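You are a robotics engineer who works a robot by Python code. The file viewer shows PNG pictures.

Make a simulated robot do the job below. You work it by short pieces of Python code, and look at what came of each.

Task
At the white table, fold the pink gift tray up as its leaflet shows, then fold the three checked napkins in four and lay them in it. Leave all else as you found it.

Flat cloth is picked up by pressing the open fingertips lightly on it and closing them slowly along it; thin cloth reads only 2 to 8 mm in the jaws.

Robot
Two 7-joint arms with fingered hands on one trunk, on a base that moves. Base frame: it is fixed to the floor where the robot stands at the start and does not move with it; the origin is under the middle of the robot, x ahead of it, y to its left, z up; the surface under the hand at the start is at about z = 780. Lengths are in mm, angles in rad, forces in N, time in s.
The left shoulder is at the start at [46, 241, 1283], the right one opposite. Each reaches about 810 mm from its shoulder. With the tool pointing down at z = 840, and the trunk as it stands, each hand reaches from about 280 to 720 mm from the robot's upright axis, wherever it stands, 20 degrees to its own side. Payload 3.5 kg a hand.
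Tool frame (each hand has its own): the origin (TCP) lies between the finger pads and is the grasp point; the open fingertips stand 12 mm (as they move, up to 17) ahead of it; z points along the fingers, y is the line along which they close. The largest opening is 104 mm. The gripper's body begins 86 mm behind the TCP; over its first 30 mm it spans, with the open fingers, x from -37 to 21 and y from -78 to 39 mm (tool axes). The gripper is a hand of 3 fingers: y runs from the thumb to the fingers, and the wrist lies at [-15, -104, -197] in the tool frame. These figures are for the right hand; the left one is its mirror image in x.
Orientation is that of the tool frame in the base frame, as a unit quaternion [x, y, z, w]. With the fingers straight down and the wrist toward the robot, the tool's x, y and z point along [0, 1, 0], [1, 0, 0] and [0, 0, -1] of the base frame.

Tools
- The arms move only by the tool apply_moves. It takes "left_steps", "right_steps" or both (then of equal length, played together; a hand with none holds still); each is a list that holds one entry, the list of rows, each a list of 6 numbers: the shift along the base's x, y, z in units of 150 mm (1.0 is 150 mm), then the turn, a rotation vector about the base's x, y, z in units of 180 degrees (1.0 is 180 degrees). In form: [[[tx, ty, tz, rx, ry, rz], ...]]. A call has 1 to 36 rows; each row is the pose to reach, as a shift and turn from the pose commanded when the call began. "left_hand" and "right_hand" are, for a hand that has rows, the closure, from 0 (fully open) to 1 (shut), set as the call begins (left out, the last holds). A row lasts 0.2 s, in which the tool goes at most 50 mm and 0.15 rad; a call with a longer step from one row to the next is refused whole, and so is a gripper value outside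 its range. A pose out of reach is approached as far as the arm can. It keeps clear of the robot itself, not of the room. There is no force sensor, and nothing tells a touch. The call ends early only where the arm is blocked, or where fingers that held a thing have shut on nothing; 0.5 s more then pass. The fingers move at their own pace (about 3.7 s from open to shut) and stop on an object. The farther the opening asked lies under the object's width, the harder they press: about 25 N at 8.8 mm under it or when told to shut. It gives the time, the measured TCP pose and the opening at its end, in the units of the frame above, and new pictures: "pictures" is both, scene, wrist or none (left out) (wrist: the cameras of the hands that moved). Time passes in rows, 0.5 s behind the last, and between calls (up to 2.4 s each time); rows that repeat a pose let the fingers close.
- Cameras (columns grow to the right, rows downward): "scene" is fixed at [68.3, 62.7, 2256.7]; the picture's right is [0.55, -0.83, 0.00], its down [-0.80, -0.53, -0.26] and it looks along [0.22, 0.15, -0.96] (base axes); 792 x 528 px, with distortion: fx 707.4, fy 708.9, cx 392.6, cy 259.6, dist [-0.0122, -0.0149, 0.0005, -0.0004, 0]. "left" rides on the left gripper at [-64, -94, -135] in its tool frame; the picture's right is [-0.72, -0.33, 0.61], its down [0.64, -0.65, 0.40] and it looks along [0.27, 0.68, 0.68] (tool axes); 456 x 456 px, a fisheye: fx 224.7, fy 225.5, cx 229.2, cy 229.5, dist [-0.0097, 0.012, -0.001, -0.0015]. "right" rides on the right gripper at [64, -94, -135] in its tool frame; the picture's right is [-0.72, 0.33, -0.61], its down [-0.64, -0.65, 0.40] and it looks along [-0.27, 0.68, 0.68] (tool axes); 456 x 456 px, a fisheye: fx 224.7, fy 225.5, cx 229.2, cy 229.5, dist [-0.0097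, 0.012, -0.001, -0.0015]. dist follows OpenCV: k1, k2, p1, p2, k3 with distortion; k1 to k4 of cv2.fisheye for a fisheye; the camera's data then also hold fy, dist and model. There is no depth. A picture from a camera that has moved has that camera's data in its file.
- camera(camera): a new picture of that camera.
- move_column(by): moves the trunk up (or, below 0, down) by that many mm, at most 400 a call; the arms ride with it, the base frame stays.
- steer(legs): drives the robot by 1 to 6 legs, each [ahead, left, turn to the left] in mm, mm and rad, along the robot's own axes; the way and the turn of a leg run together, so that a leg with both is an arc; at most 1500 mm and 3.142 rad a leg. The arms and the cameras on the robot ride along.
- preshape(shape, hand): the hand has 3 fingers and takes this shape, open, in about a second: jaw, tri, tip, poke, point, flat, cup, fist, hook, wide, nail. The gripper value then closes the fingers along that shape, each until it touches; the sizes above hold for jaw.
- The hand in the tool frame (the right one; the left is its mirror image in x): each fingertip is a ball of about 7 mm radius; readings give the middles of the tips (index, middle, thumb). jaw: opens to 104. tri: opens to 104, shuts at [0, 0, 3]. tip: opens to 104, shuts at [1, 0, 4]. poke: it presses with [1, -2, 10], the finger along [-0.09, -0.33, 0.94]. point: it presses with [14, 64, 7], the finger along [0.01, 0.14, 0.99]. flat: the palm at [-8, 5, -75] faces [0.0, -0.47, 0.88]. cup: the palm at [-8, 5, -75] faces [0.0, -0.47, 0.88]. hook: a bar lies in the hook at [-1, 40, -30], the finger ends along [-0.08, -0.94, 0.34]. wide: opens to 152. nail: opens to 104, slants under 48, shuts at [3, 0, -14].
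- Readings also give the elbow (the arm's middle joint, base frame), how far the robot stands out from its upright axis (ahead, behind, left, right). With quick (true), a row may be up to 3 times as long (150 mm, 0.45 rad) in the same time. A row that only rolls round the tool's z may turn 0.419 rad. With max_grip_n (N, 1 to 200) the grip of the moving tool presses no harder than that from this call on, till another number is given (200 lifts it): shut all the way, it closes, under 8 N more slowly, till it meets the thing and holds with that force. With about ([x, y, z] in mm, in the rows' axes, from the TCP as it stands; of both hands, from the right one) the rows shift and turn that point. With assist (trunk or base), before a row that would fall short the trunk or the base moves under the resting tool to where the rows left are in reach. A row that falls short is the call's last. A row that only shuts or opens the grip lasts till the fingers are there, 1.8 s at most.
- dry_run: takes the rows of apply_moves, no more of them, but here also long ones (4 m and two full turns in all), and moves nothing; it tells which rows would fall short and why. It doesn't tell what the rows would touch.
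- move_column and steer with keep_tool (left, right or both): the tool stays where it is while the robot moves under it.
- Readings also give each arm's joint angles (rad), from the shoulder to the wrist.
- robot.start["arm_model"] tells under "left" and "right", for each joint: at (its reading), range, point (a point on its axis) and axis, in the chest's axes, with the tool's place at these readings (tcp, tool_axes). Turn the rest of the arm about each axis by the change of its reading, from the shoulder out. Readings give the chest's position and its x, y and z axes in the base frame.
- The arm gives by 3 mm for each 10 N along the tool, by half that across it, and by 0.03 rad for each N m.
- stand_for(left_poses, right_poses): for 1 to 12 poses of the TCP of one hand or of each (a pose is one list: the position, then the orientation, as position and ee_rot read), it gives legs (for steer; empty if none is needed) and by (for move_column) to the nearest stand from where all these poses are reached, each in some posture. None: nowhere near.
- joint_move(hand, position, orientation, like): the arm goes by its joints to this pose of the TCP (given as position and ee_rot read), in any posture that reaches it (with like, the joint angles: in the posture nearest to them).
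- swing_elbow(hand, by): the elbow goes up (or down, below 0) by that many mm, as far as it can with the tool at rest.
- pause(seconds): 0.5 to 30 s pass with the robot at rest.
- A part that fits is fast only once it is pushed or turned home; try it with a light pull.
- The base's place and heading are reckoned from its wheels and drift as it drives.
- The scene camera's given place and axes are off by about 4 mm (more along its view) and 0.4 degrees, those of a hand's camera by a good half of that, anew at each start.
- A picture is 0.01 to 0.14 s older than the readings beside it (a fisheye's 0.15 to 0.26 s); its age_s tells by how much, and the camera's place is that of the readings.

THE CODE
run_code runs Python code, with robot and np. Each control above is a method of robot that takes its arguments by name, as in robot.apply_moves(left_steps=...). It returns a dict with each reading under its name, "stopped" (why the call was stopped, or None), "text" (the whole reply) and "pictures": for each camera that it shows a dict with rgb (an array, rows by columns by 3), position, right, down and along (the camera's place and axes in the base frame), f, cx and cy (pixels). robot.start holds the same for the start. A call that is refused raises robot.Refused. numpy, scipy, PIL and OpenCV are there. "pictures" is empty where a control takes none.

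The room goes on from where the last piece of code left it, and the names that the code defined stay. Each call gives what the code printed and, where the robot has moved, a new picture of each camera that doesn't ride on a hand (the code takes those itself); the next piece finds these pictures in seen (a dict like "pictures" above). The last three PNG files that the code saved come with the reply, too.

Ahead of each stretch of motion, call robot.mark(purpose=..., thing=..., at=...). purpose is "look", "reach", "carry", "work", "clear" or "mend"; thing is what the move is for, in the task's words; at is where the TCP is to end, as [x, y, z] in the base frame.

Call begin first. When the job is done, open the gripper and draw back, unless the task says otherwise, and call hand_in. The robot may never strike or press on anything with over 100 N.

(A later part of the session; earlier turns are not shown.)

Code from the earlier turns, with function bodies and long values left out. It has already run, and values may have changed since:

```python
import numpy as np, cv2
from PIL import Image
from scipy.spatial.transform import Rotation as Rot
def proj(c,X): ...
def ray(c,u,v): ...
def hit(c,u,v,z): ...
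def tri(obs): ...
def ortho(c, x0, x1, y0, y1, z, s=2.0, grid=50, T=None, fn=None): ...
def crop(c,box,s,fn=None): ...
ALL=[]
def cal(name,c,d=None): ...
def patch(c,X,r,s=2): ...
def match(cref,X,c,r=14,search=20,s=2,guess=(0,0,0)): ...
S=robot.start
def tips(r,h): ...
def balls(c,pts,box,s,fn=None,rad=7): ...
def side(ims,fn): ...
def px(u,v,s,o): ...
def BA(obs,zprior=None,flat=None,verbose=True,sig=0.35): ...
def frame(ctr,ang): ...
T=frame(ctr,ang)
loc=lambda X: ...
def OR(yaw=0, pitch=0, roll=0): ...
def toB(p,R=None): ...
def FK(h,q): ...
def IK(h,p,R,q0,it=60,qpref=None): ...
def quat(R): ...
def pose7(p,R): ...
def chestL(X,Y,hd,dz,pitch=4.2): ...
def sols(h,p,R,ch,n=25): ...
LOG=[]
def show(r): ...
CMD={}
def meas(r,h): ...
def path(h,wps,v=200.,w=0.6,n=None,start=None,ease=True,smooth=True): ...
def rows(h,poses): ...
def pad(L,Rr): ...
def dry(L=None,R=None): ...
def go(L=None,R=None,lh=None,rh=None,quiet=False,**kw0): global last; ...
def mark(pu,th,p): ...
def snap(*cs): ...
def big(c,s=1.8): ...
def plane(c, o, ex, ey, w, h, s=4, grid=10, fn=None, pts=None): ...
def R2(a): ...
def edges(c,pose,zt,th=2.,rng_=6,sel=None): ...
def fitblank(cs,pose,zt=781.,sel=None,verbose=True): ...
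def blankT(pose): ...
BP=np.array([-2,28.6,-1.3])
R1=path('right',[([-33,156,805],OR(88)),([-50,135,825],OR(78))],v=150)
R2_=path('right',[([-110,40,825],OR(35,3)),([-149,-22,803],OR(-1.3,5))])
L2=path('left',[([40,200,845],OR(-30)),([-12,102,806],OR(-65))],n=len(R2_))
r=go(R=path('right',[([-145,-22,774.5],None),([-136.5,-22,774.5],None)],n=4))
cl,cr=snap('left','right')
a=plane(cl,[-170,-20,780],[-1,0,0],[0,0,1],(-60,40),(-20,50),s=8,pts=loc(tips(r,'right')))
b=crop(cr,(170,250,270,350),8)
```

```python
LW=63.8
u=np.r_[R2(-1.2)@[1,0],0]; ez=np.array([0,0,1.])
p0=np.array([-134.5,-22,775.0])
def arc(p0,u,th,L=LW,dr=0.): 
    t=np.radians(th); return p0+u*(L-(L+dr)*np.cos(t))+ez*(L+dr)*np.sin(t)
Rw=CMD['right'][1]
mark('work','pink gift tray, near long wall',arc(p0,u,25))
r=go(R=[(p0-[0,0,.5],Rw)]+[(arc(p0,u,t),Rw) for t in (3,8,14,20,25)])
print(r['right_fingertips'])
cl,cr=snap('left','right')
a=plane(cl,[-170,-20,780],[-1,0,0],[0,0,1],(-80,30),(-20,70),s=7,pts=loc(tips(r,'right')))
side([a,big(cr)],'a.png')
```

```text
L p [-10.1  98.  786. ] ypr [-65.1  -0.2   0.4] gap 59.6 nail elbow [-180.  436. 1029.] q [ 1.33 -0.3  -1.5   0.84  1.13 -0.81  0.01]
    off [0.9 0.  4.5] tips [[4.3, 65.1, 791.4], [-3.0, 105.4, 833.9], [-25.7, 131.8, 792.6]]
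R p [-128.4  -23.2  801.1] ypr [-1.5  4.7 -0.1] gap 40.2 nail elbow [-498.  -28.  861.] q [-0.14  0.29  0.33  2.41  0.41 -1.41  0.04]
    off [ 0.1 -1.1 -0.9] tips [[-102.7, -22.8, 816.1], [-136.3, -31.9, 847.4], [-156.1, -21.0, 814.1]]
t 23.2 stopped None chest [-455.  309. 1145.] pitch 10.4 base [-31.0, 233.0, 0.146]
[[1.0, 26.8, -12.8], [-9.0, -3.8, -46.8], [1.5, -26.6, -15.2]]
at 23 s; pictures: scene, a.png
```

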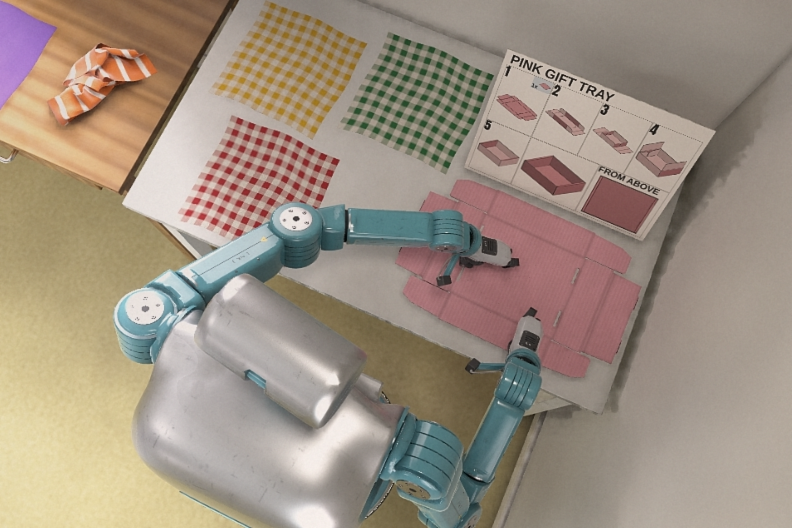

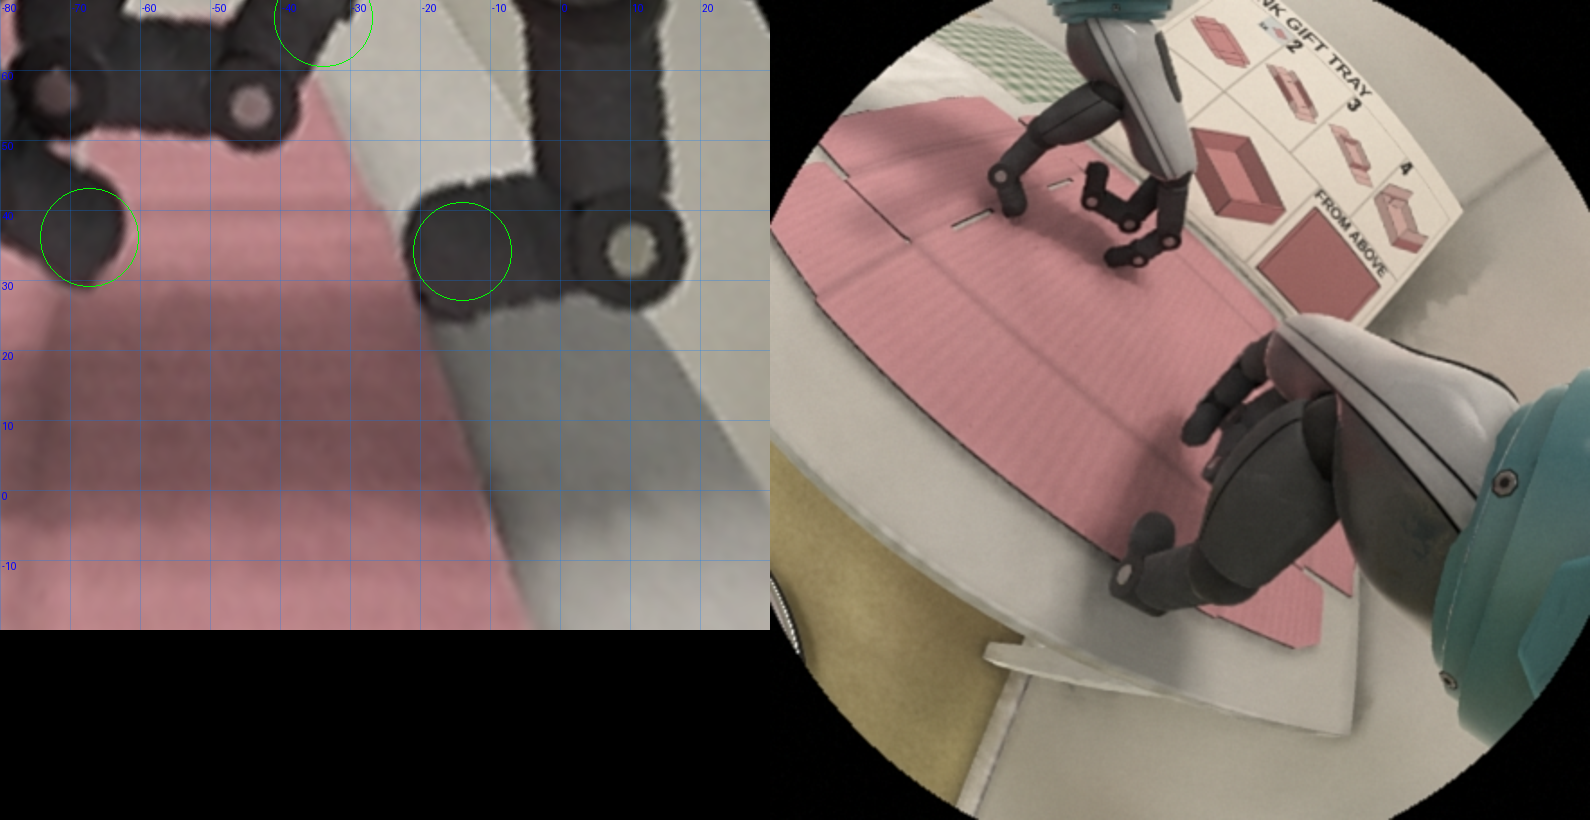

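```python
cs=snap('scene')
for c in (cl,cr,cs): fitblank([c],[0,30,-0.5])
def enh(im,g=0.55,mx=160):
    a=np.asarray(im).astype(float); return Image.fromarray((255*np.clip(a/mx,0,1)**g).astype(np.uint8))
# average several pictures to lower the grain
def avg(n,k=8):
    ps=[robot.camera(camera=n)['pictures'][n] for i in range(k)]
    p=dict(ps[0]);p['rgb']=np.mean([q['rgb'] for q in ps],0).round().astype(np.uint8);return cal(n,p)
cla=avg('left')
tp=loc(tips(r,'right'))
a=plane(cla,tp[2],[-1,0,0],[0,0,1],(-20,40),(-20,25),s=14,grid=5)
b=plane(cla,tp[0],[-1,0,0],[0,0,1],(-35,20),(-20,25),s=14,grid=5)
side([enh(b,1,130),enh(a,1,130)],'a.png')
c1=cal(*ALL[1]);c2=cal(*ALL[2])
side([enh(crop(c1,(245,305,290,355),16),1,150),enh(crop(c2,(165,305,210,355),16),1,150)],'b.png')
tl=loc(tips(r,'left'));cra=avg('right');e=np.r_[R2(-65)@[1,0],0]
a=plane(cra,tl[2],e,[0,0,1],(-30,110),(-20,50),s=10,grid=5);enh(a,1,170).save('c.png')
```

```text
[ 1.61 30.26 -0.26] 62 {'earchamFL': 2.2, 'eartipFL': -0.0, 'insideFL': 3.1, 'inendFL': 0.9, 'eartopFR': 0.4, 'eartipFR': 0.5, 'insideFR': 0.9, 'insideNL': 0.3, 'wallNL': 0.2, 'eartopNR': -0.0, 'inendNR': 0.2, 'wallNR': -0.1}
[ 2.23 30.73 -0.38] 69 {'eartipFL': 0.6, 'inendFL': 0.2, 'eartopNL': 0.7, 'eartipNL': 0.2, 'insideNL': 0.1, 'inendNL': -0.1, 'wallNL': -0.1, 'eartopNR': 0.5, 'earchamNR': 1.6, 'insideNR': -0.3, 'wallNR': -0.2}
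[-0.38 27.9  -0.4 ] 178 {'eartopFL': -0.1, 'earchamFL': -0.5, 'eartipFL': -0.1, 'insideFL': -0.1, 'inendFL': 0.1, 'wallFL': -0.4, 'eartopFR': -0.1, 'earchamFR': -0.6, 'eartipFR': -0.3, 'insideFR': -0.2, 'inendFR': -0.2, 'wallFR': -0.4, 'eartopNL': -0.2, 'earchamNL': -0.5, 'eartipNL': -0.3, 'insideNL': -0.4, 'inendNL': -0.1, 'wallNL': -0.3, 'eartopNR': -0.0, 'earchamNR': -0.7, 'eartipNR': 0.2, 'insideNR': -0.3, 'inendNR': 0.0, 'wallNR': -0.4}
at 23 s; pictures: a.png, b.png, c.png
```

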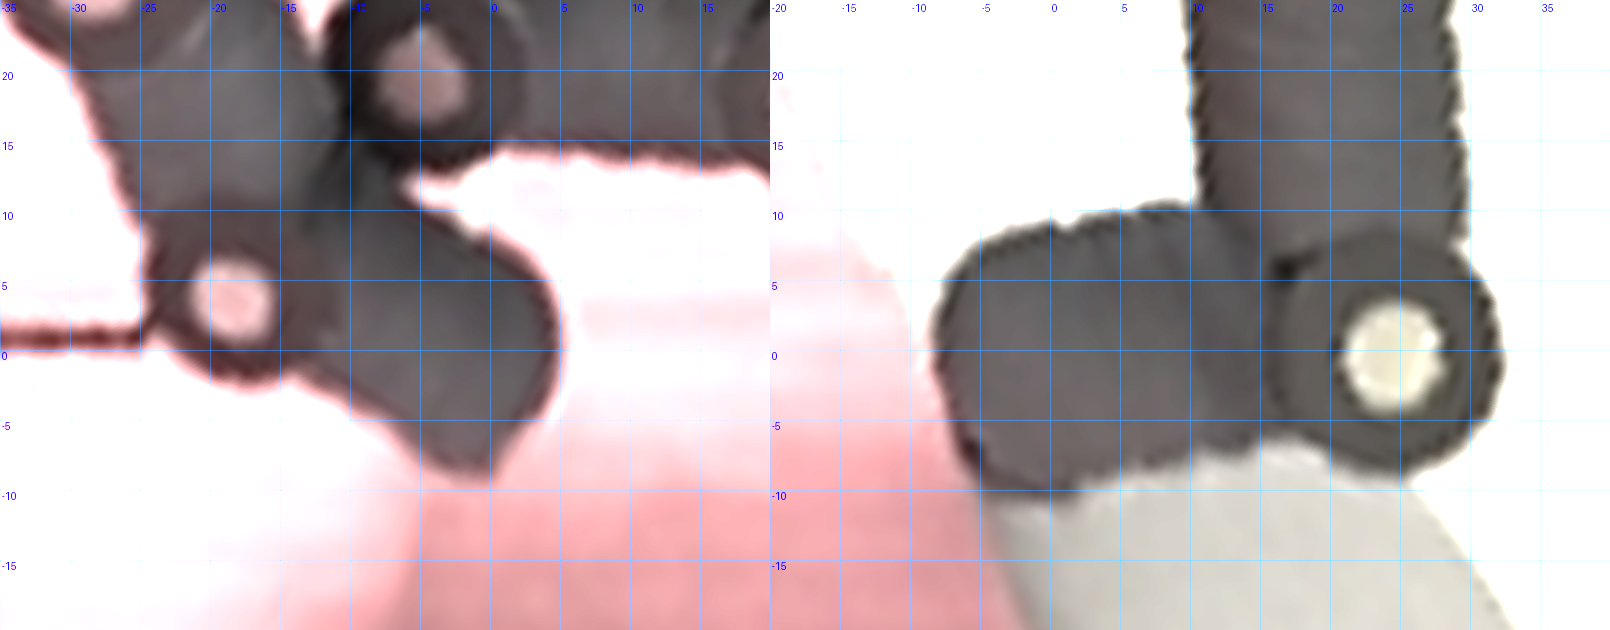

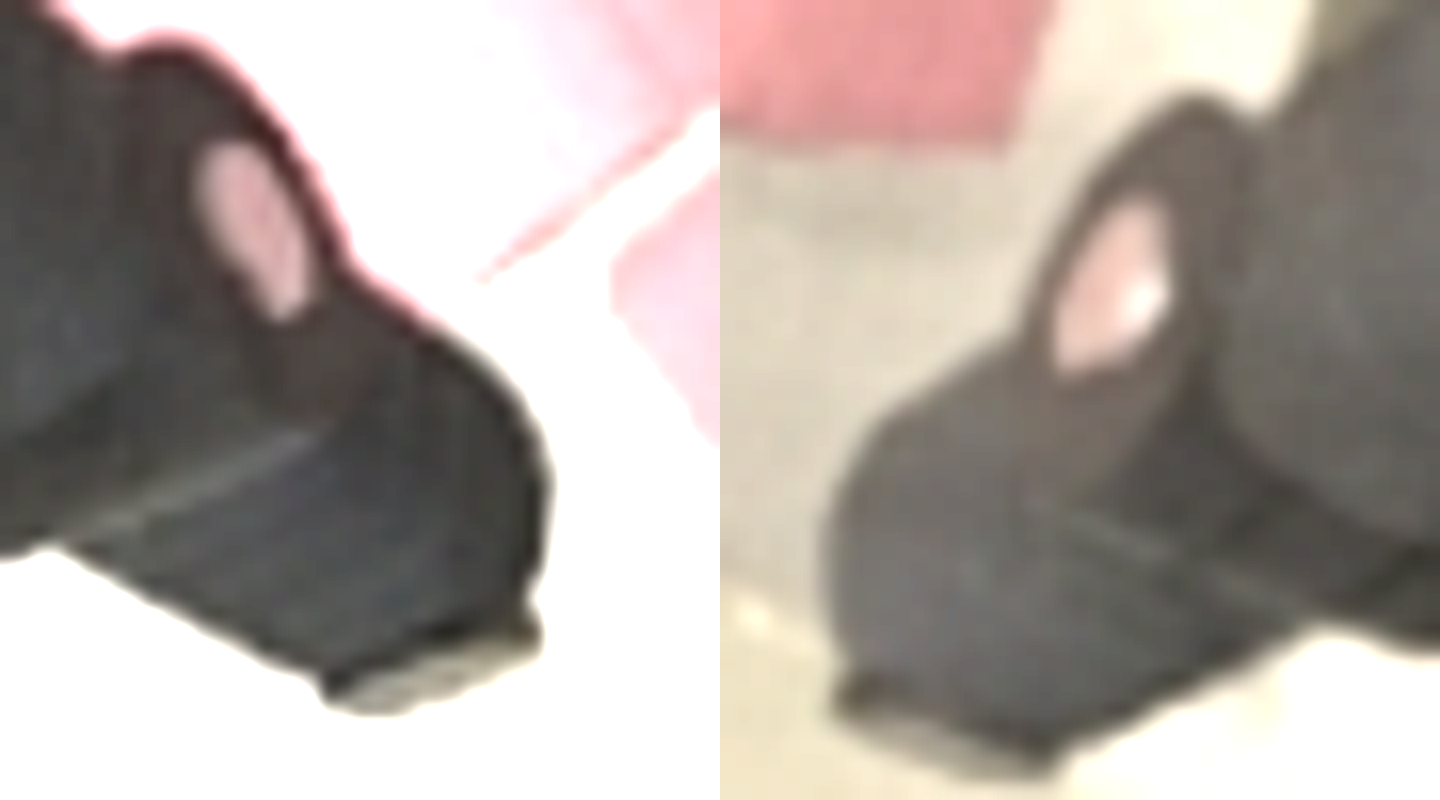

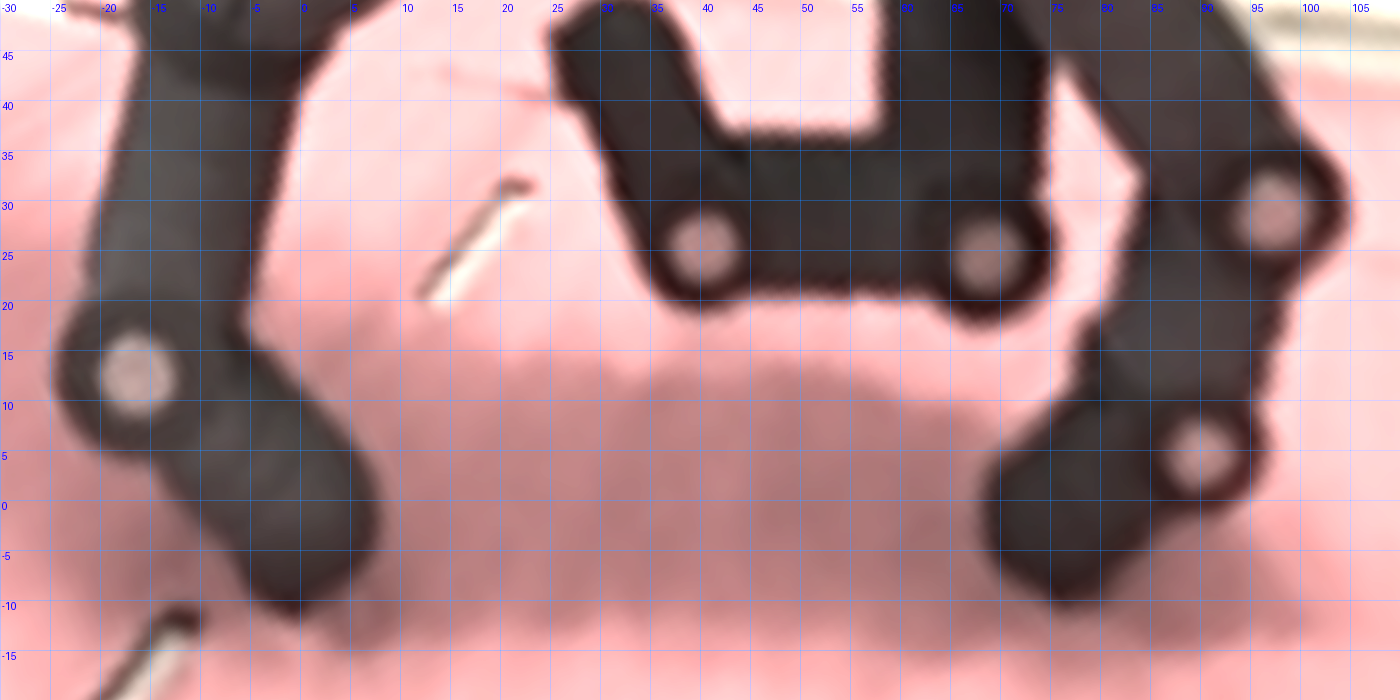

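```python
def toolpt(c,r,h,u,v,x):
    R=Rot.from_quat(r[h+'_ee_rot']).as_matrix();p=np.array(r[h+'_position'])
    o=(c['position']-p)@R;d=ray(c,u,v)@R
    return o+d*(x-o[0])/d[0]
print('thumb DIP open',toolpt(c1,S,'left',245+250/16-.5,305+232/16-.5,-9.5),toolpt(c2,S,'right',165+(1110-720)/16-.5,305+285/16-.5,9.5))
r5=LOG[1]
plane(cal(*ALL[5]),meas(r5,'right')[0]+[0,10,0],[-1,0,0],[0,0,1],(-100,20),(-20,90),s=7,fn='a.png',pts=loc(tips(r5,'right')))
# table edge from the right camera (it hangs outside the edge and sees its top corner)
ortho(cr,-260,-150,-150,300,779,s=3.5,grid=10,T=T,fn='b.png')
ortho(cal(*ALL[6]),-260,-150,50,500,779,s=3.5,grid=10,T=T,fn='c.png')
keys=[('right',[-18,135,785],OR(0,-20)),('right',[-270,135,765],OR(0,16)),('right',[-228,0,770],OR(90,16)),('right',[-144,160,790],OR(90)),
('left',[-185,263,790],OR(-45)),('left',[-228,430,770],OR(-90,16)),('left',[-144,270,790],OR(-90))]
def chest2(X,Y,dz):
    return np.array([X+26+(-dz)*0.28,Y,1284+dz]),Rot.from_euler('y',4.2-dz*0.045,degrees=True).as_matrix()
for st in [(-650,307,-140)]:
    print(st)
    for h,p,R in keys:
        o=sols(h,p,R,chest2(*st),10)
        print(h,p,len(o),'' if not o else (round(o[0][0],2),o[0][1].round(2),o[0][2].round(0)))
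print(robot.stand_for(left_poses=[pose7(p,R) for h,p,R in keys if h=='left'],right_poses=[pose7(p,R) for h,p,R in keys if h=='right'])['text'])
```

```text
thumb DIP open [ -9.5        -53.6767571  -18.88535218] [  9.5        -53.48090339 -17.37636623]
(-650, 307, -140)
right [-18, 135, 785] 10 (np.float64(0.74), array([ 1.35,  0.36, -1.23,  1.  ,  0.98, -1.27,  0.62]), array([-293.,  -13., 1033.]))
right [-270, 135, 765] 10 (np.float64(0.1), array([ 0.55,  0.9 , -1.34,  2.41, -0.37, -1.45,  1.47]), array([-484., -153.,  948.]))
right [-228, 0, 770] 8 (np.float64(0.85), array([ 0.77,  1.15, -0.95,  1.49, -0.92,  1.16,  1.46]), array([-471., -199., 1029.]))
right [-144, 160, 790] 8 (np.float64(0.95), array([ 1.24,  0.72, -1.3 ,  1.51,  1.73, -1.06, -0.99]), array([-349., -113., 1026.]))
left [-185, 263, 790] 8 (np.float64(0.71), array([ 1.23,  0.34, -1.49,  1.81,  0.64, -1.09,  0.76]), array([-309.,  621.,  996.]))
left [-228, 430, 770] 6 (np.float64(0.74), array([ 0.78,  0.85, -0.97,  1.77,  1.76, -0.93, -1.12]), array([-430.,  758.,  969.]))
left [-144, 270, 790] 8 (np.float64(0.65), array([ 1.59,  0.25, -1.84,  1.32,  1.93, -0.68, -0.73]), array([-272.,  595., 1083.]))
legs: [[75.0, 0.0, 0.0]]
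by: 100.0
at 23 s; pictures: scene, a.png, b.png, c.png
```

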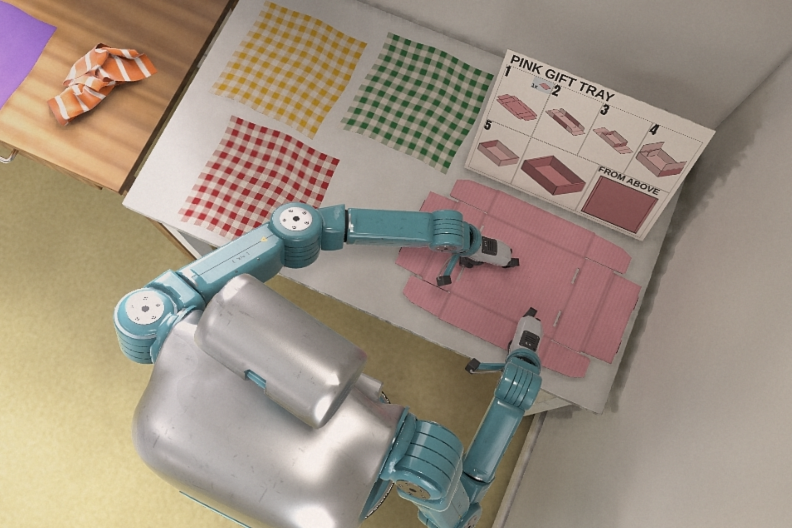

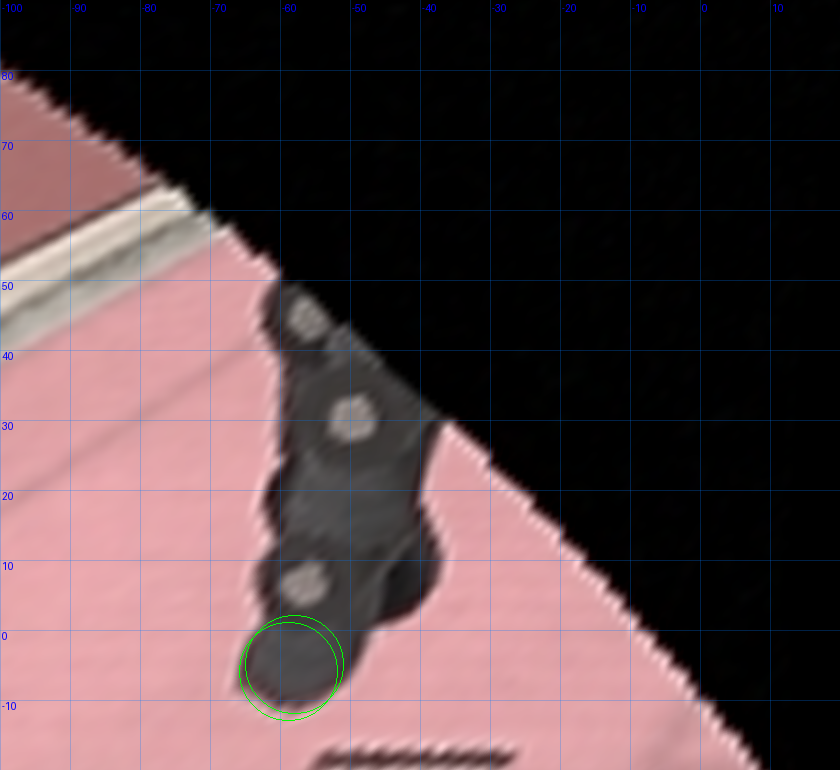

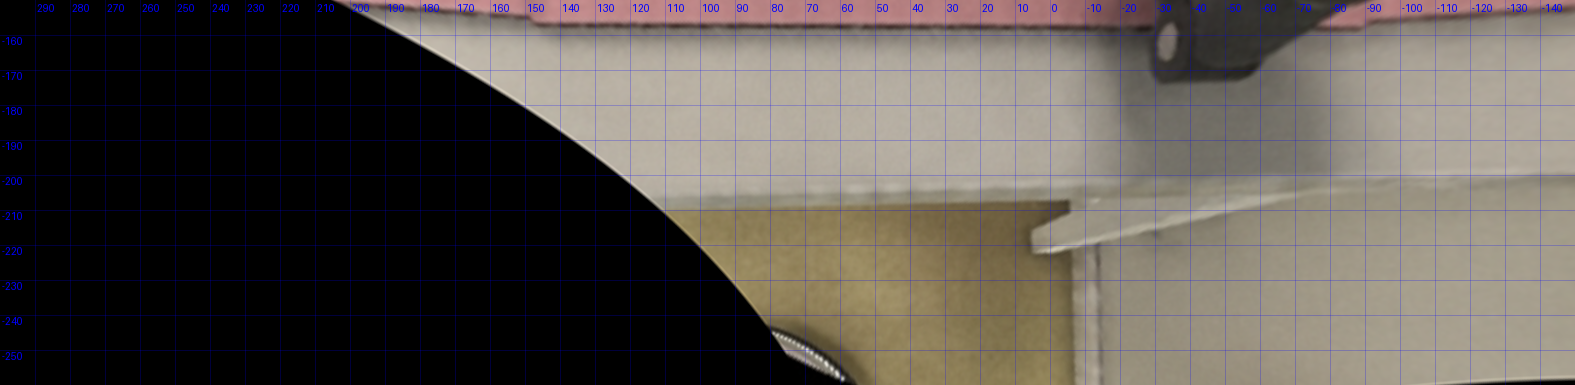

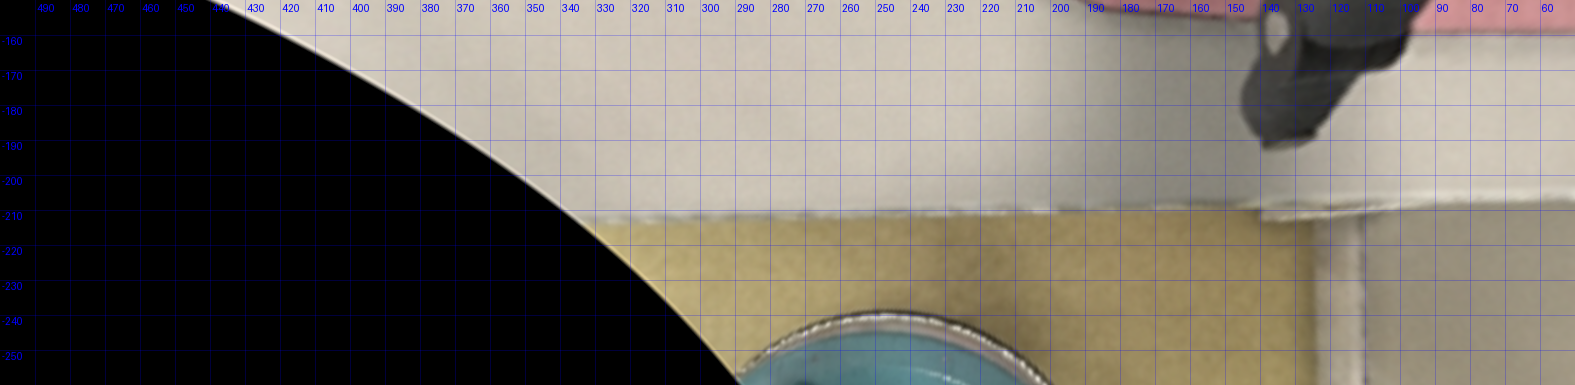

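```python
keys+=[('right',[-255,40,815],OR(0,0)),('left',[-255,390,815],OR(0,0)),('right',[-144,130,840],OR(90)),('left',[-144,300,840],OR(-90))]
for st in [(-520,307,-20),(-590,307,-70)]:
    print(st)
    for h,p,R in keys:
        o=sols(h,p,R,chest2(*st),12)
        lo=min(o,key=lambda x:x[2][2]) if o else None
        print(h,p,len(o),'' if not o else (round(o[0][0],2),o[0][1].round(2),o[0][2].round(0),lo[2].round(0)))
for ks in ([keys[1]],[keys[0],keys[1],keys[2]],[keys[7]],[keys[3]]):
    print(robot.stand_for(right_poses=[pose7(p,R) for h,p,R in ks])['text'].replace('\n',' '))
```

```text
(-520, 307, -20)
right [-18, 135, 785] 11 (np.float64(0.9), array([ 0.98,  0.51, -1.35,  1.31,  0.79, -1.11,  0.9 ]), array([-249.,  -56., 1093.]), array([-328.,  107.,  997.]))
right [-270, 135, 765] 9 (np.float64(0.43), array([ 0.51,  0.79, -1.91,  2.08, -0.73, -1.5 ,  1.96]), array([-384., -129., 1047.]), array([-586.,  -85., 1028.]))
right [-228, 0, 770] 11 (np.float64(0.95), array([ 0.14,  1.04, -0.67,  1.44, -1.03,  1.06,  1.2 ]), array([-437., -185., 1096.]), array([-443.,    0.,  968.]))
right [-144, 160, 790] 9 (np.float64(0.87), array([ 0.55,  0.71, -0.95,  1.64,  1.34, -1.02, -1.04]), array([-344., -112., 1051.]), array([-406.,   89.,  967.]))
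left [-185, 263, 790] 12 (np.float64(0.71), array([ 0.88,  0.33, -1.7 ,  1.8 ,  0.21, -1.  ,  1.01]), array([-262.,  619., 1052.]), array([-447.,  543.,  960.]))
left [-228, 430, 770] 9 (np.float64(0.78), array([ 0.69,  0.91, -1.5 ,  1.73,  2.  , -0.46, -1.52]), array([-349.,  768., 1092.]), array([-489.,  609.,  966.]))
left [-144, 270, 790] 9 (np.float64(0.72), array([ 0.96,  0.32, -1.54,  1.46,  1.23, -0.73, -0.53]), array([-243.,  616., 1072.]), array([-393.,  467.,  980.]))
right [-255, 40, 815] 12 (np.float64(0.16), array([ 0.56,  1.25, -1.64,  2.36, -0.26, -1.12,  1.71]), array([-415., -211., 1153.]), array([-639.,   44., 1013.]))
left [-255, 390, 815] 11 (np.float64(0.28), array([ 0.24,  0.54, -1.31,  2.23, -0.35, -1.59,  1.32]), array([-420.,  678.,  993.]), array([-535.,  620.,  976.]))
right [-144, 130, 840] 12 (np.float64(0.73), array([ 0.78,  0.91, -1.17,  1.78,  1.54, -0.93, -0.98]), array([-329., -156., 1111.]), array([-393.,  -57.,  996.]))
left [-144, 300, 840] 10 (np.float64(0.84), array([ 1.12,  0.46, -1.63,  1.67,  1.3 , -0.73, -0.41]), array([-226.,  655., 1115.]), array([-367.,  539.,  977.]))
(-590, 307, -70)
right [-18, 135, 785] 12 (np.float64(0.84), array([ 1.27,  0.44, -1.54,  1.13,  1.05, -1.06,  0.82]), array([-264.,  -35., 1095.]), array([-323.,   70.,  985.]))
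right [-270, 135, 765] 11 (np.float64(0.28), array([ 0.81,  0.83, -1.96,  2.23, -0.52, -1.53,  1.9 ]), array([-392., -138., 1031.]), array([-682.,   13.,  958.]))
right [-228, 0, 770] 11 (np.float64(0.77), array([ 0.29,  0.98, -0.52,  1.44,  1.98, -1.23, -1.75]), array([-471., -176., 1038.]), array([-482.,  -78.,  949.]))
right [-144, 160, 790] 11 (np.float64(0.96), array([ 0.97,  0.74, -1.25,  1.55,  1.6 , -0.96, -1.02]), array([-339., -116., 1057.]), array([-377.,  -75.,  988.]))
left [-185, 263, 790] 10 (np.float64(0.72), array([ 0.87,  0.33, -1.4 ,  1.79,  0.39, -1.08,  0.68]), array([-322.,  617.,  997.]), array([-484.,  481.,  919.]))
left [-228, 430, 770] 8 (np.float64(0.79), array([ 1.09,  0.9 , -1.74,  1.73, -0.91,  0.47,  1.62]), array([-356.,  767., 1088.]), array([-491.,  617.,  918.]))
left [-144, 270, 790] 10 (np.float64(0.69), array([ 1.13,  0.29, -1.49,  1.36,  1.42, -0.83, -0.64]), array([-273.,  605., 1053.]), array([-360.,  529.,  958.]))
right [-255, 40, 815] 12 (np.float64(0.1), array([ 0.64,  1.28, -1.38,  2.41,  0.06, -1.13,  1.49]), array([-463., -214., 1115.]), array([-616.,   93.,  924.]))
left [-255, 390, 815] 12 (np.float64(0.23), array([ 0.15,  0.34, -0.9 ,  2.28, -0.29, -1.63,  0.89]), array([-502.,  628.,  920.]), array([-576.,  552.,  913.]))
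right [-144, 130, 840] 7 (np.float64(0.85), array([ 1.17,  0.88, -1.41,  1.66,  1.77, -0.94, -1.02]), array([-337., -148., 1108.]), array([-370., -117., 1027.]))
left [-144, 300, 840] 10 (np.float64(0.82), array([ 1.3 ,  0.42, -1.6 ,  1.55,  1.54, -0.8 , -0.56]), array([-260.,  644., 1100.]), array([-376.,  504.,  951.]))
legs: [] by: 100.0
legs: [[75.0, 0.0, 0.0]] by: 100.0
legs: [] by: 100.0
legs: [] by: 0.0
at 23 s; pictures: scene
```

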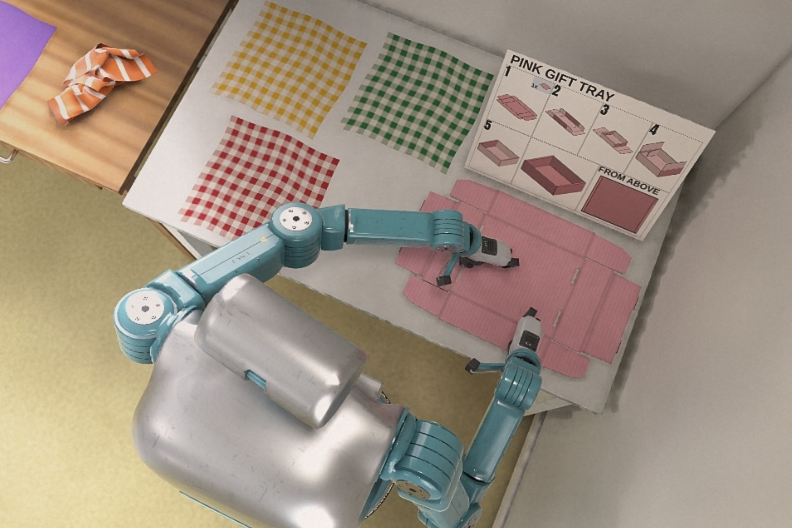

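```python
mark('reach','pink gift tray',[-39,79,788])
Lp=path('left',[([-15,95,803],OR(-62)),([-32,84,809],OR(-50,-0.6)),([-39,79,800],OR(-45,-0.6)),([-39,79,787.5],OR(-45,-0.6))],v=60,w=.3)
print(len(Lp))
dry(Lp)
r=go(L=Lp,lh=0)
mark('carry','pink gift tray',[-184,262,788])
r=go(L=path('left',[([-64,99,787.5],OR(-44.8,-0.6))],v=70))
cl=snap('left');fitblank([cl],[-23,50,-0.1]);cs=snap('scene');fitblank([cs],[-25,48,-0.1])
big(cl).save('a.png')
```

```text
9
DRY: every row is in reach
L p [-38.7  78.2 790.3] ypr [-45.   -0.3   0.2] gap 98.7 nail elbow [-184.  426. 1028.] q [ 1.33 -0.33 -1.58  1.01  0.75 -0.95  0.73]
    off [ 0.3 -0.8  2.8] tips [[3.9, 36.8, 787.7], [-34.4, 87.7, 838.1], [-80.9, 120.8, 789.4]]
R p [-128.4  -23.5  801.7] ypr [-1.3  4.8 -0. ] gap 40.2 nail elbow [-497.  -28.  861.] q [-0.14  0.29  0.33  2.42  0.41 -1.41  0.04]
    off [ 0.2 -1.4 -0.3] tips [[-102.7, -23.1, 816.7], [-136.3, -32.3, 848.0], [-156.1, -21.4, 814.6]]
t 25.3 stopped None chest [-455.  309. 1144.] pitch 10.5 base [-31.0, 233.0, 0.146]
L p [-62.8  97.1 790. ] ypr [-45.   -0.3   0.2] gap 88.6 nail elbow [-176.  454. 1019.] q [ 1.32 -0.23 -1.6   1.24  0.68 -1.03  0.84]
    off [ 1.2 -1.9  2.5] tips [[-20.5, 54.2, 787.7], [-58.5, 106.6, 837.8], [-103.7, 139.5, 789.4]]
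R p [-128.1  -23.8  801. ] ypr [-1.3  4.7 -0.1] gap 40.2 nail elbow [-497.  -28.  861.] q [-0.14  0.29  0.33  2.42  0.41 -1.41  0.04]
    off [ 0.4 -1.6 -1. ] tips [[-102.4, -23.3, 816.0], [-135.9, -32.5, 847.3], [-155.8, -21.6, 814.0]]
t 26.6 stopped None chest [-455.  309. 1144.] pitch 10.5 base [-31.0, 233.0, 0.146]
[-23.   50.   -0.1] 0 {}
[-22.79  54.11   0.82] 0 {}
at 28 s; pictures: scene, a.png
```

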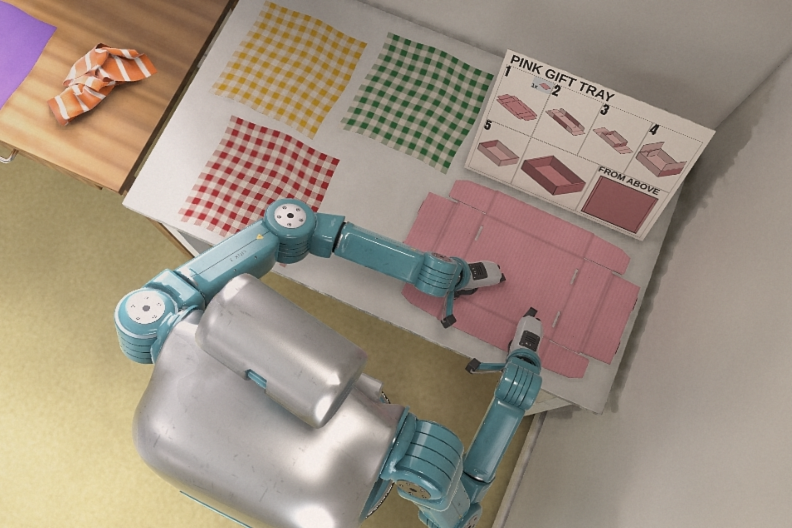

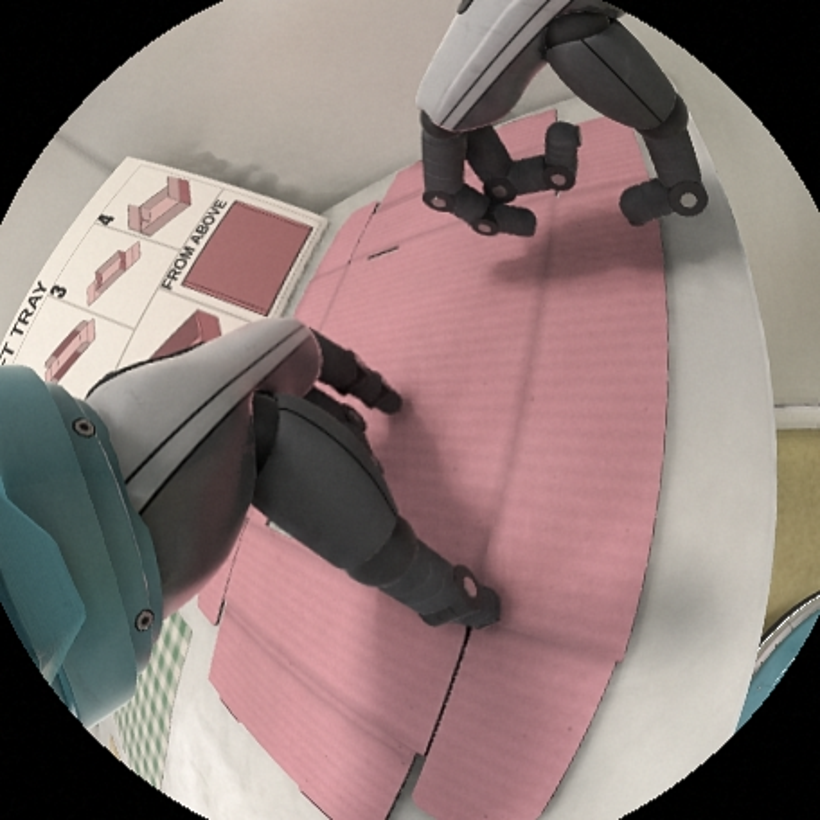

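```python
cr=snap('right')
for c in (cl,cr,cs): fitblank([c],[1,31,-0.3])
BP=fitblank([cl,cr],[1,31,-0.3])
def b2l(x,y,z=0,bp=None):
    bp=BP if bp is None else bp
    return np.r_[R2(bp[2])@[x,y]+bp[:2],z]
def tipL(h,r=None): return np.array((r or last)[h+'_fingertips'])
def at(tip,pos,R): return (np.array(pos,float)-R@np.array(tip,float),R)   # TCP pose that puts this tool point at pos
print(tipL('left'),tipL('right'))
print(b2l(106,228),b2l(106,-222))
ortho(cl,-200,200,-280,280,781,s=2.5,grid=20,T=blankT(BP),fn='a.png')
```

```text
[ 0.11 33.53 -0.12] 77 {'eartipFL': -0.9, 'inendFL': 0.2, 'insideFR': 0.4, 'wallFR': 1.2, 'eartopNL': 0.1, 'insideNL': -1.1, 'inendNL': 0.2, 'wallNL': -0.1, 'eartopNR': 0.5, 'insideNR': -0.3, 'inendNR': 1.5, 'wallNR': -0.0}
[-0.79 31.17 -0.32] 72 {'insideFL': 0.3, 'inendFL': 0.9, 'eartopNL': 0.5, 'insideNL': -0.6, 'inendNL': 0.8, 'wallNL': -0.1, 'eartopNR': 0.4, 'earchamNR': 0.4, 'eartipNR': 1.4, 'insideNR': -0.6, 'inendNR': 0.9, 'wallNR': -0.1}
[-2.62 29.43 -0.41] 174 {'eartopFL': 0.0, 'earchamFL': -0.3, 'eartipFL': -0.1, 'insideFL': -0.1, 'inendFL': -0.2, 'wallFL': -0.4, 'eartopFR': -0.2, 'earchamFR': -0.6, 'eartipFR': -0.2, 'insideFR': -0.3, 'inendFR': -0.1, 'wallFR': -0.4, 'eartopNL': -0.2, 'earchamNL': -0.8, 'eartipNL': -0.3, 'inendNL': -0.2, 'wallNL': -0.4, 'eartopNR': -0.0, 'earchamNR': -0.6, 'eartipNR': -0.0, 'insideNR': -0.4, 'inendNR': -0.1, 'wallNR': -0.4}
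[-0.42 33.   -0.29] 144 {'eartipFL': -0.1, 'inendFL': 0.2, 'eartipFR': 1.7, 'insideFR': 1.0, 'wallFR': -0.5, 'eartopNL': 0.3, 'insideNL': -0.7, 'inendNL': 0.1, 'wallNL': -0.0, 'eartopNR': 0.8, 'eartipNR': 1.7, 'insideNR': -0.2, 'inendNR': 0.9, 'wallNR': -0.5, 'insideFL': 0.1, 'wallFL': -0.3, 'earchamNR': 1.5}
[[ -0.4  60.3   2. ]
 [  9.9  -3.9 -47.8]
 [  1.1 -58.9   0.9]] [[  1.   26.8 -12.8]
 [ -9.   -3.8 -46.8]
 [  1.5 -26.6 -15.2]]
[106.75306451 260.44833507   0.        ] [ 104.44386424 -189.54574       0.        ]
at 30 s; pictures: a.png
```

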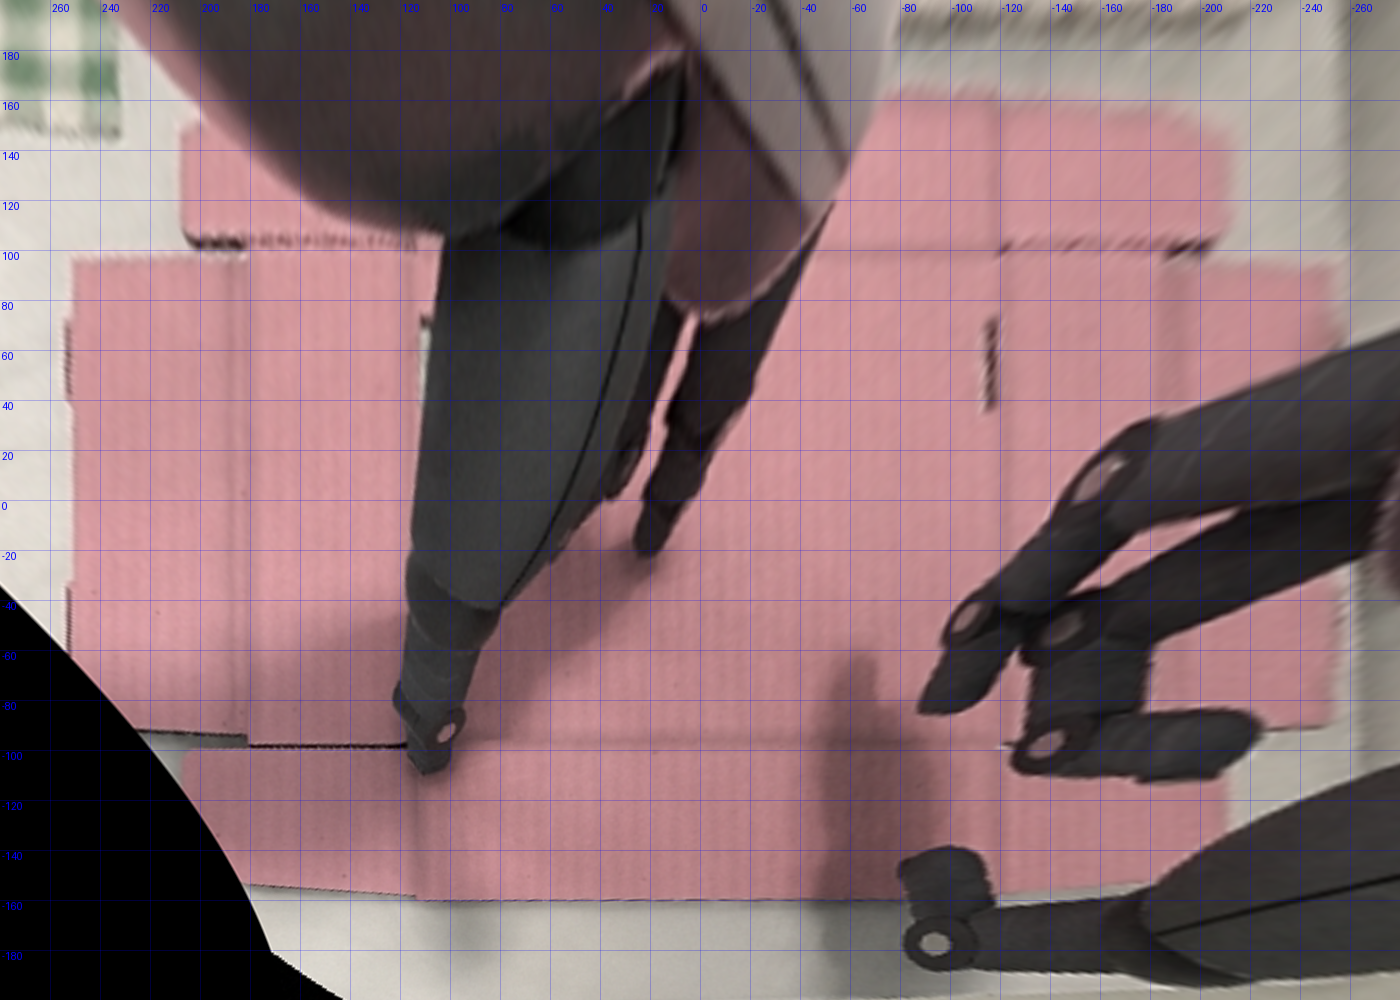

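```python
iL=np.array([0.3,59.0,2.1]); iR=np.array([-0.8,58.5,2.1])
RL_=OR(-25,-10); RR_=OR(-25,-10)
pL=b2l(104,226,784.3); pR=b2l(104,-220,784.0)
Lp=path('left',[([-55,105,808],OR(-43,-2)),at(iL,pL+[-15,-15,32],RL_),at(iL,pL+[0,0,10],RL_),at(iL,pL,RL_)],v=130,w=.4)
Rp=path('right',[([-110,-35,822],OR(-5,2)),at(iR,pR+[-15,10,34],RR_),at(iR,pR+[0,0,10],RR_),at(iR,pR,RR_)],n=len(Lp)+2,v=130,w=.4)
print(len(Lp),len(Rp))
if dry(Lp,Rp):
    mark('reach','pink gift tray',Rp[-1][0])
    r=go(Lp,Rp,lh=0,rh=0)
    cl,cr=snap('left','right')
    side([big(cl),big(cr)],'a.png')
    for c in (cl,cr): fitblank([c],BP)
```

```text
11 13
DRY: every row is in reach
L p [ 52.3 282.6 797.4] ypr [-25.   -9.7   0.2] gap 93.9 nail elbow [-153.  561. 1037.] q [ 1.39  0.12 -1.47  1.24  0.89 -1.14  0.74]
    off [0.1 0.  0.8] tips [[102.3, 260.1, 784.9], [60.3, 289.7, 845.2], [-0.8, 307.5, 805.1]]
R p [  51.4 -164.5  797.2] ypr [-25.  -10.1  -0.1] gap 97.4 nail elbow [-273.  -75.  927.] q [ 0.71  0.48  0.15  1.35  0.26 -1.5   0.18]
    off [ 0.5 -1.8  1. ] tips [[103.1, -188.6, 784.9], [51.6, -174.4, 844.0], [-1.0, -139.7, 805.8]]
t 34.9 stopped None chest [-455.  309. 1145.] pitch 10.4 base [-31.0, 233.0, 0.146]
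[-1.   30.48 -0.26] 104 {'eartopFL': 1.0, 'earchamFL': 0.6, 'eartipFL': -0.2, 'insideFL': 1.1, 'inendFL': -0.0, 'wallFL': 0.1, 'eartopFR': -0.0, 'earchamFR': -0.7, 'eartipFR': -0.6, 'insideFR': -0.1, 'wallFR': -0.2, 'eartipNL': -0.3, 'insideNL': 0.8, 'inendNL': -0.0}
[-1.73 31.06 -0.33] 58 {'wallFL': -0.2, 'eartopFR': 0.5, 'earchamFR': -0.0, 'eartipFR': 0.1, 'insideFR': 0.3, 'inendFR': -0.2, 'wallFR': 0.0, 'eartipNR': 0.1, 'insideNR': 0.6, 'inendNR': -0.1}
at 36 s; pictures: scene, a.png
```

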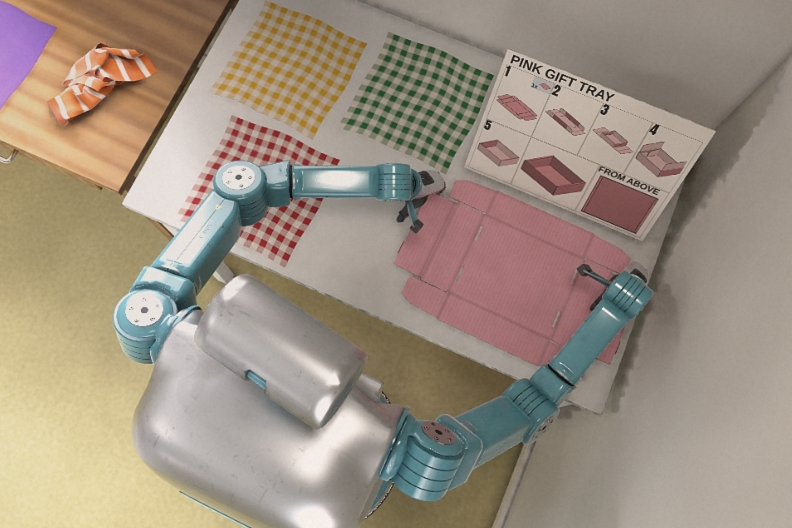

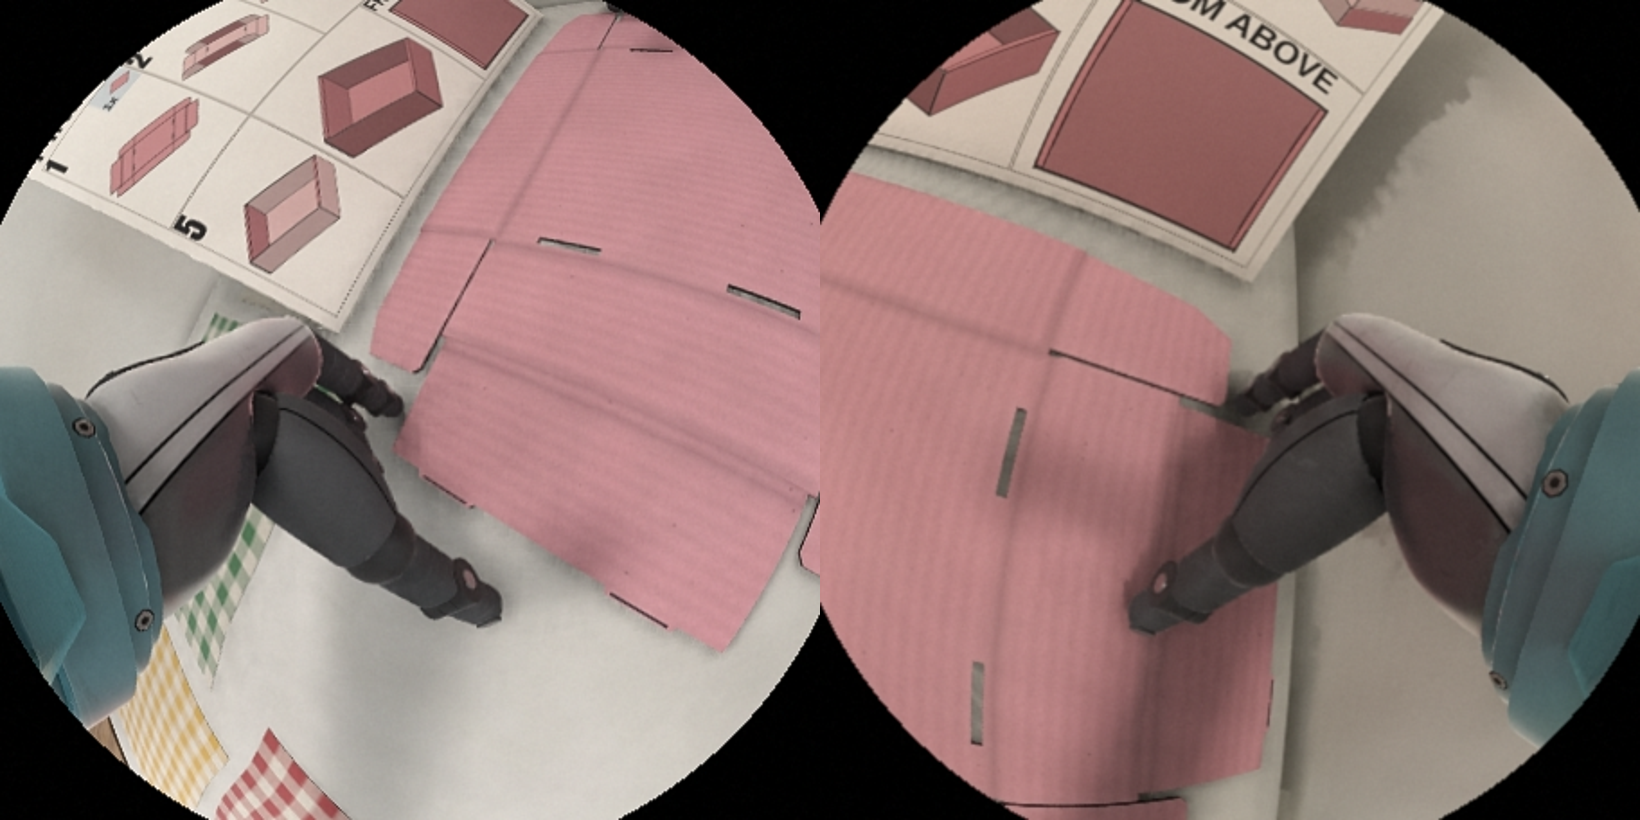

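```python
TP=np.array([-142,215,1.35])
Lp=path('left',[at(iL,b2l(97,226,784.5,TP),RL_)],v=100)
Rp=path('right',[at(iR,b2l(97.5,-209,784.3,TP),RR_)],n=len(Lp))
if dry(Lp,Rp):
    mark('carry','pink gift tray',Rp[-1][0])
    r=go(Lp,Rp)
    cl,cr,cs=snap('left','right','scene')
    side([big(cl),big(cr)],'a.png')
    for c in (cl,cr,cs): fitblank([c],TP)
```

```text
DRY: every row is in reach
L p [-102.7  466.6  796.8] ypr [-25.2  -9.7   0.2] gap 98.0 nail elbow [-255.  770. 1043.] q [ 1.25  0.91 -1.51  2.22  0.74 -1.2   0.96]
    off [ 0.1 -0.7 -0. ] tips [[-49.8, 442.0, 784.8], [-94.8, 473.6, 844.6], [-155.8, 491.6, 804.5]]
R p [-88.6  29.6 798.7] ypr [-25.2  -9.3  -0.1] gap 91.8 nail elbow [-385.    2.  850.] q [ 0.25  0.23 -0.04  2.24 -0.01 -1.88  0.52]
    off [ 2.5 -3.6  2.2] tips [[-46.7, 9.4, 785.5], [-88.9, 19.9, 845.5], [-141.1, 54.6, 806.5]]
t 41.4 stopped None chest [-455.  308. 1145.] pitch 10.4 base [-31.0, 232.9, 0.146]
[-144.72  216.07    0.44] 87 {'eartopFL': 0.5, 'earchamFL': 0.3, 'eartipFL': 0.1, 'insideFL': 0.1, 'inendFL': 0.1, 'wallFL': 0.1, 'eartopFR': -0.1, 'earchamFR': -0.7, 'wallFR': -0.2, 'insideNL': 1.8, 'inendNL': -0.0}
[-145.54  216.12    0.5 ] 63 {'wallFL': -0.1, 'eartopFR': 0.7, 'earchamFR': -0.0, 'eartipFR': -0.5, 'insideFR': 0.0, 'inendFR': 0.1, 'wallFR': 0.1, 'eartipNR': -0.3, 'insideNR': 0.6, 'inendNR': 0.2}
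[-146.35  215.79    0.47] 97 {'eartopFL': 0.2, 'earchamFL': 0.1, 'eartipFL': 0.1, 'insideFL': 0.2, 'inendFL': -0.0, 'wallFL': -0.1, 'eartopFR': 0.3, 'earchamFR': -0.4, 'eartipFR': 0.1, 'insideFR': -0.4, 'inendFR': 0.0, 'wallFR': 0.0, 'eartipNL': 0.2, 'inendNL': 0.0, 'wallNL': 0.0, 'insideNR': -0.6, 'inendNR': 0.1}
at 43 s; pictures: scene, a.png
```

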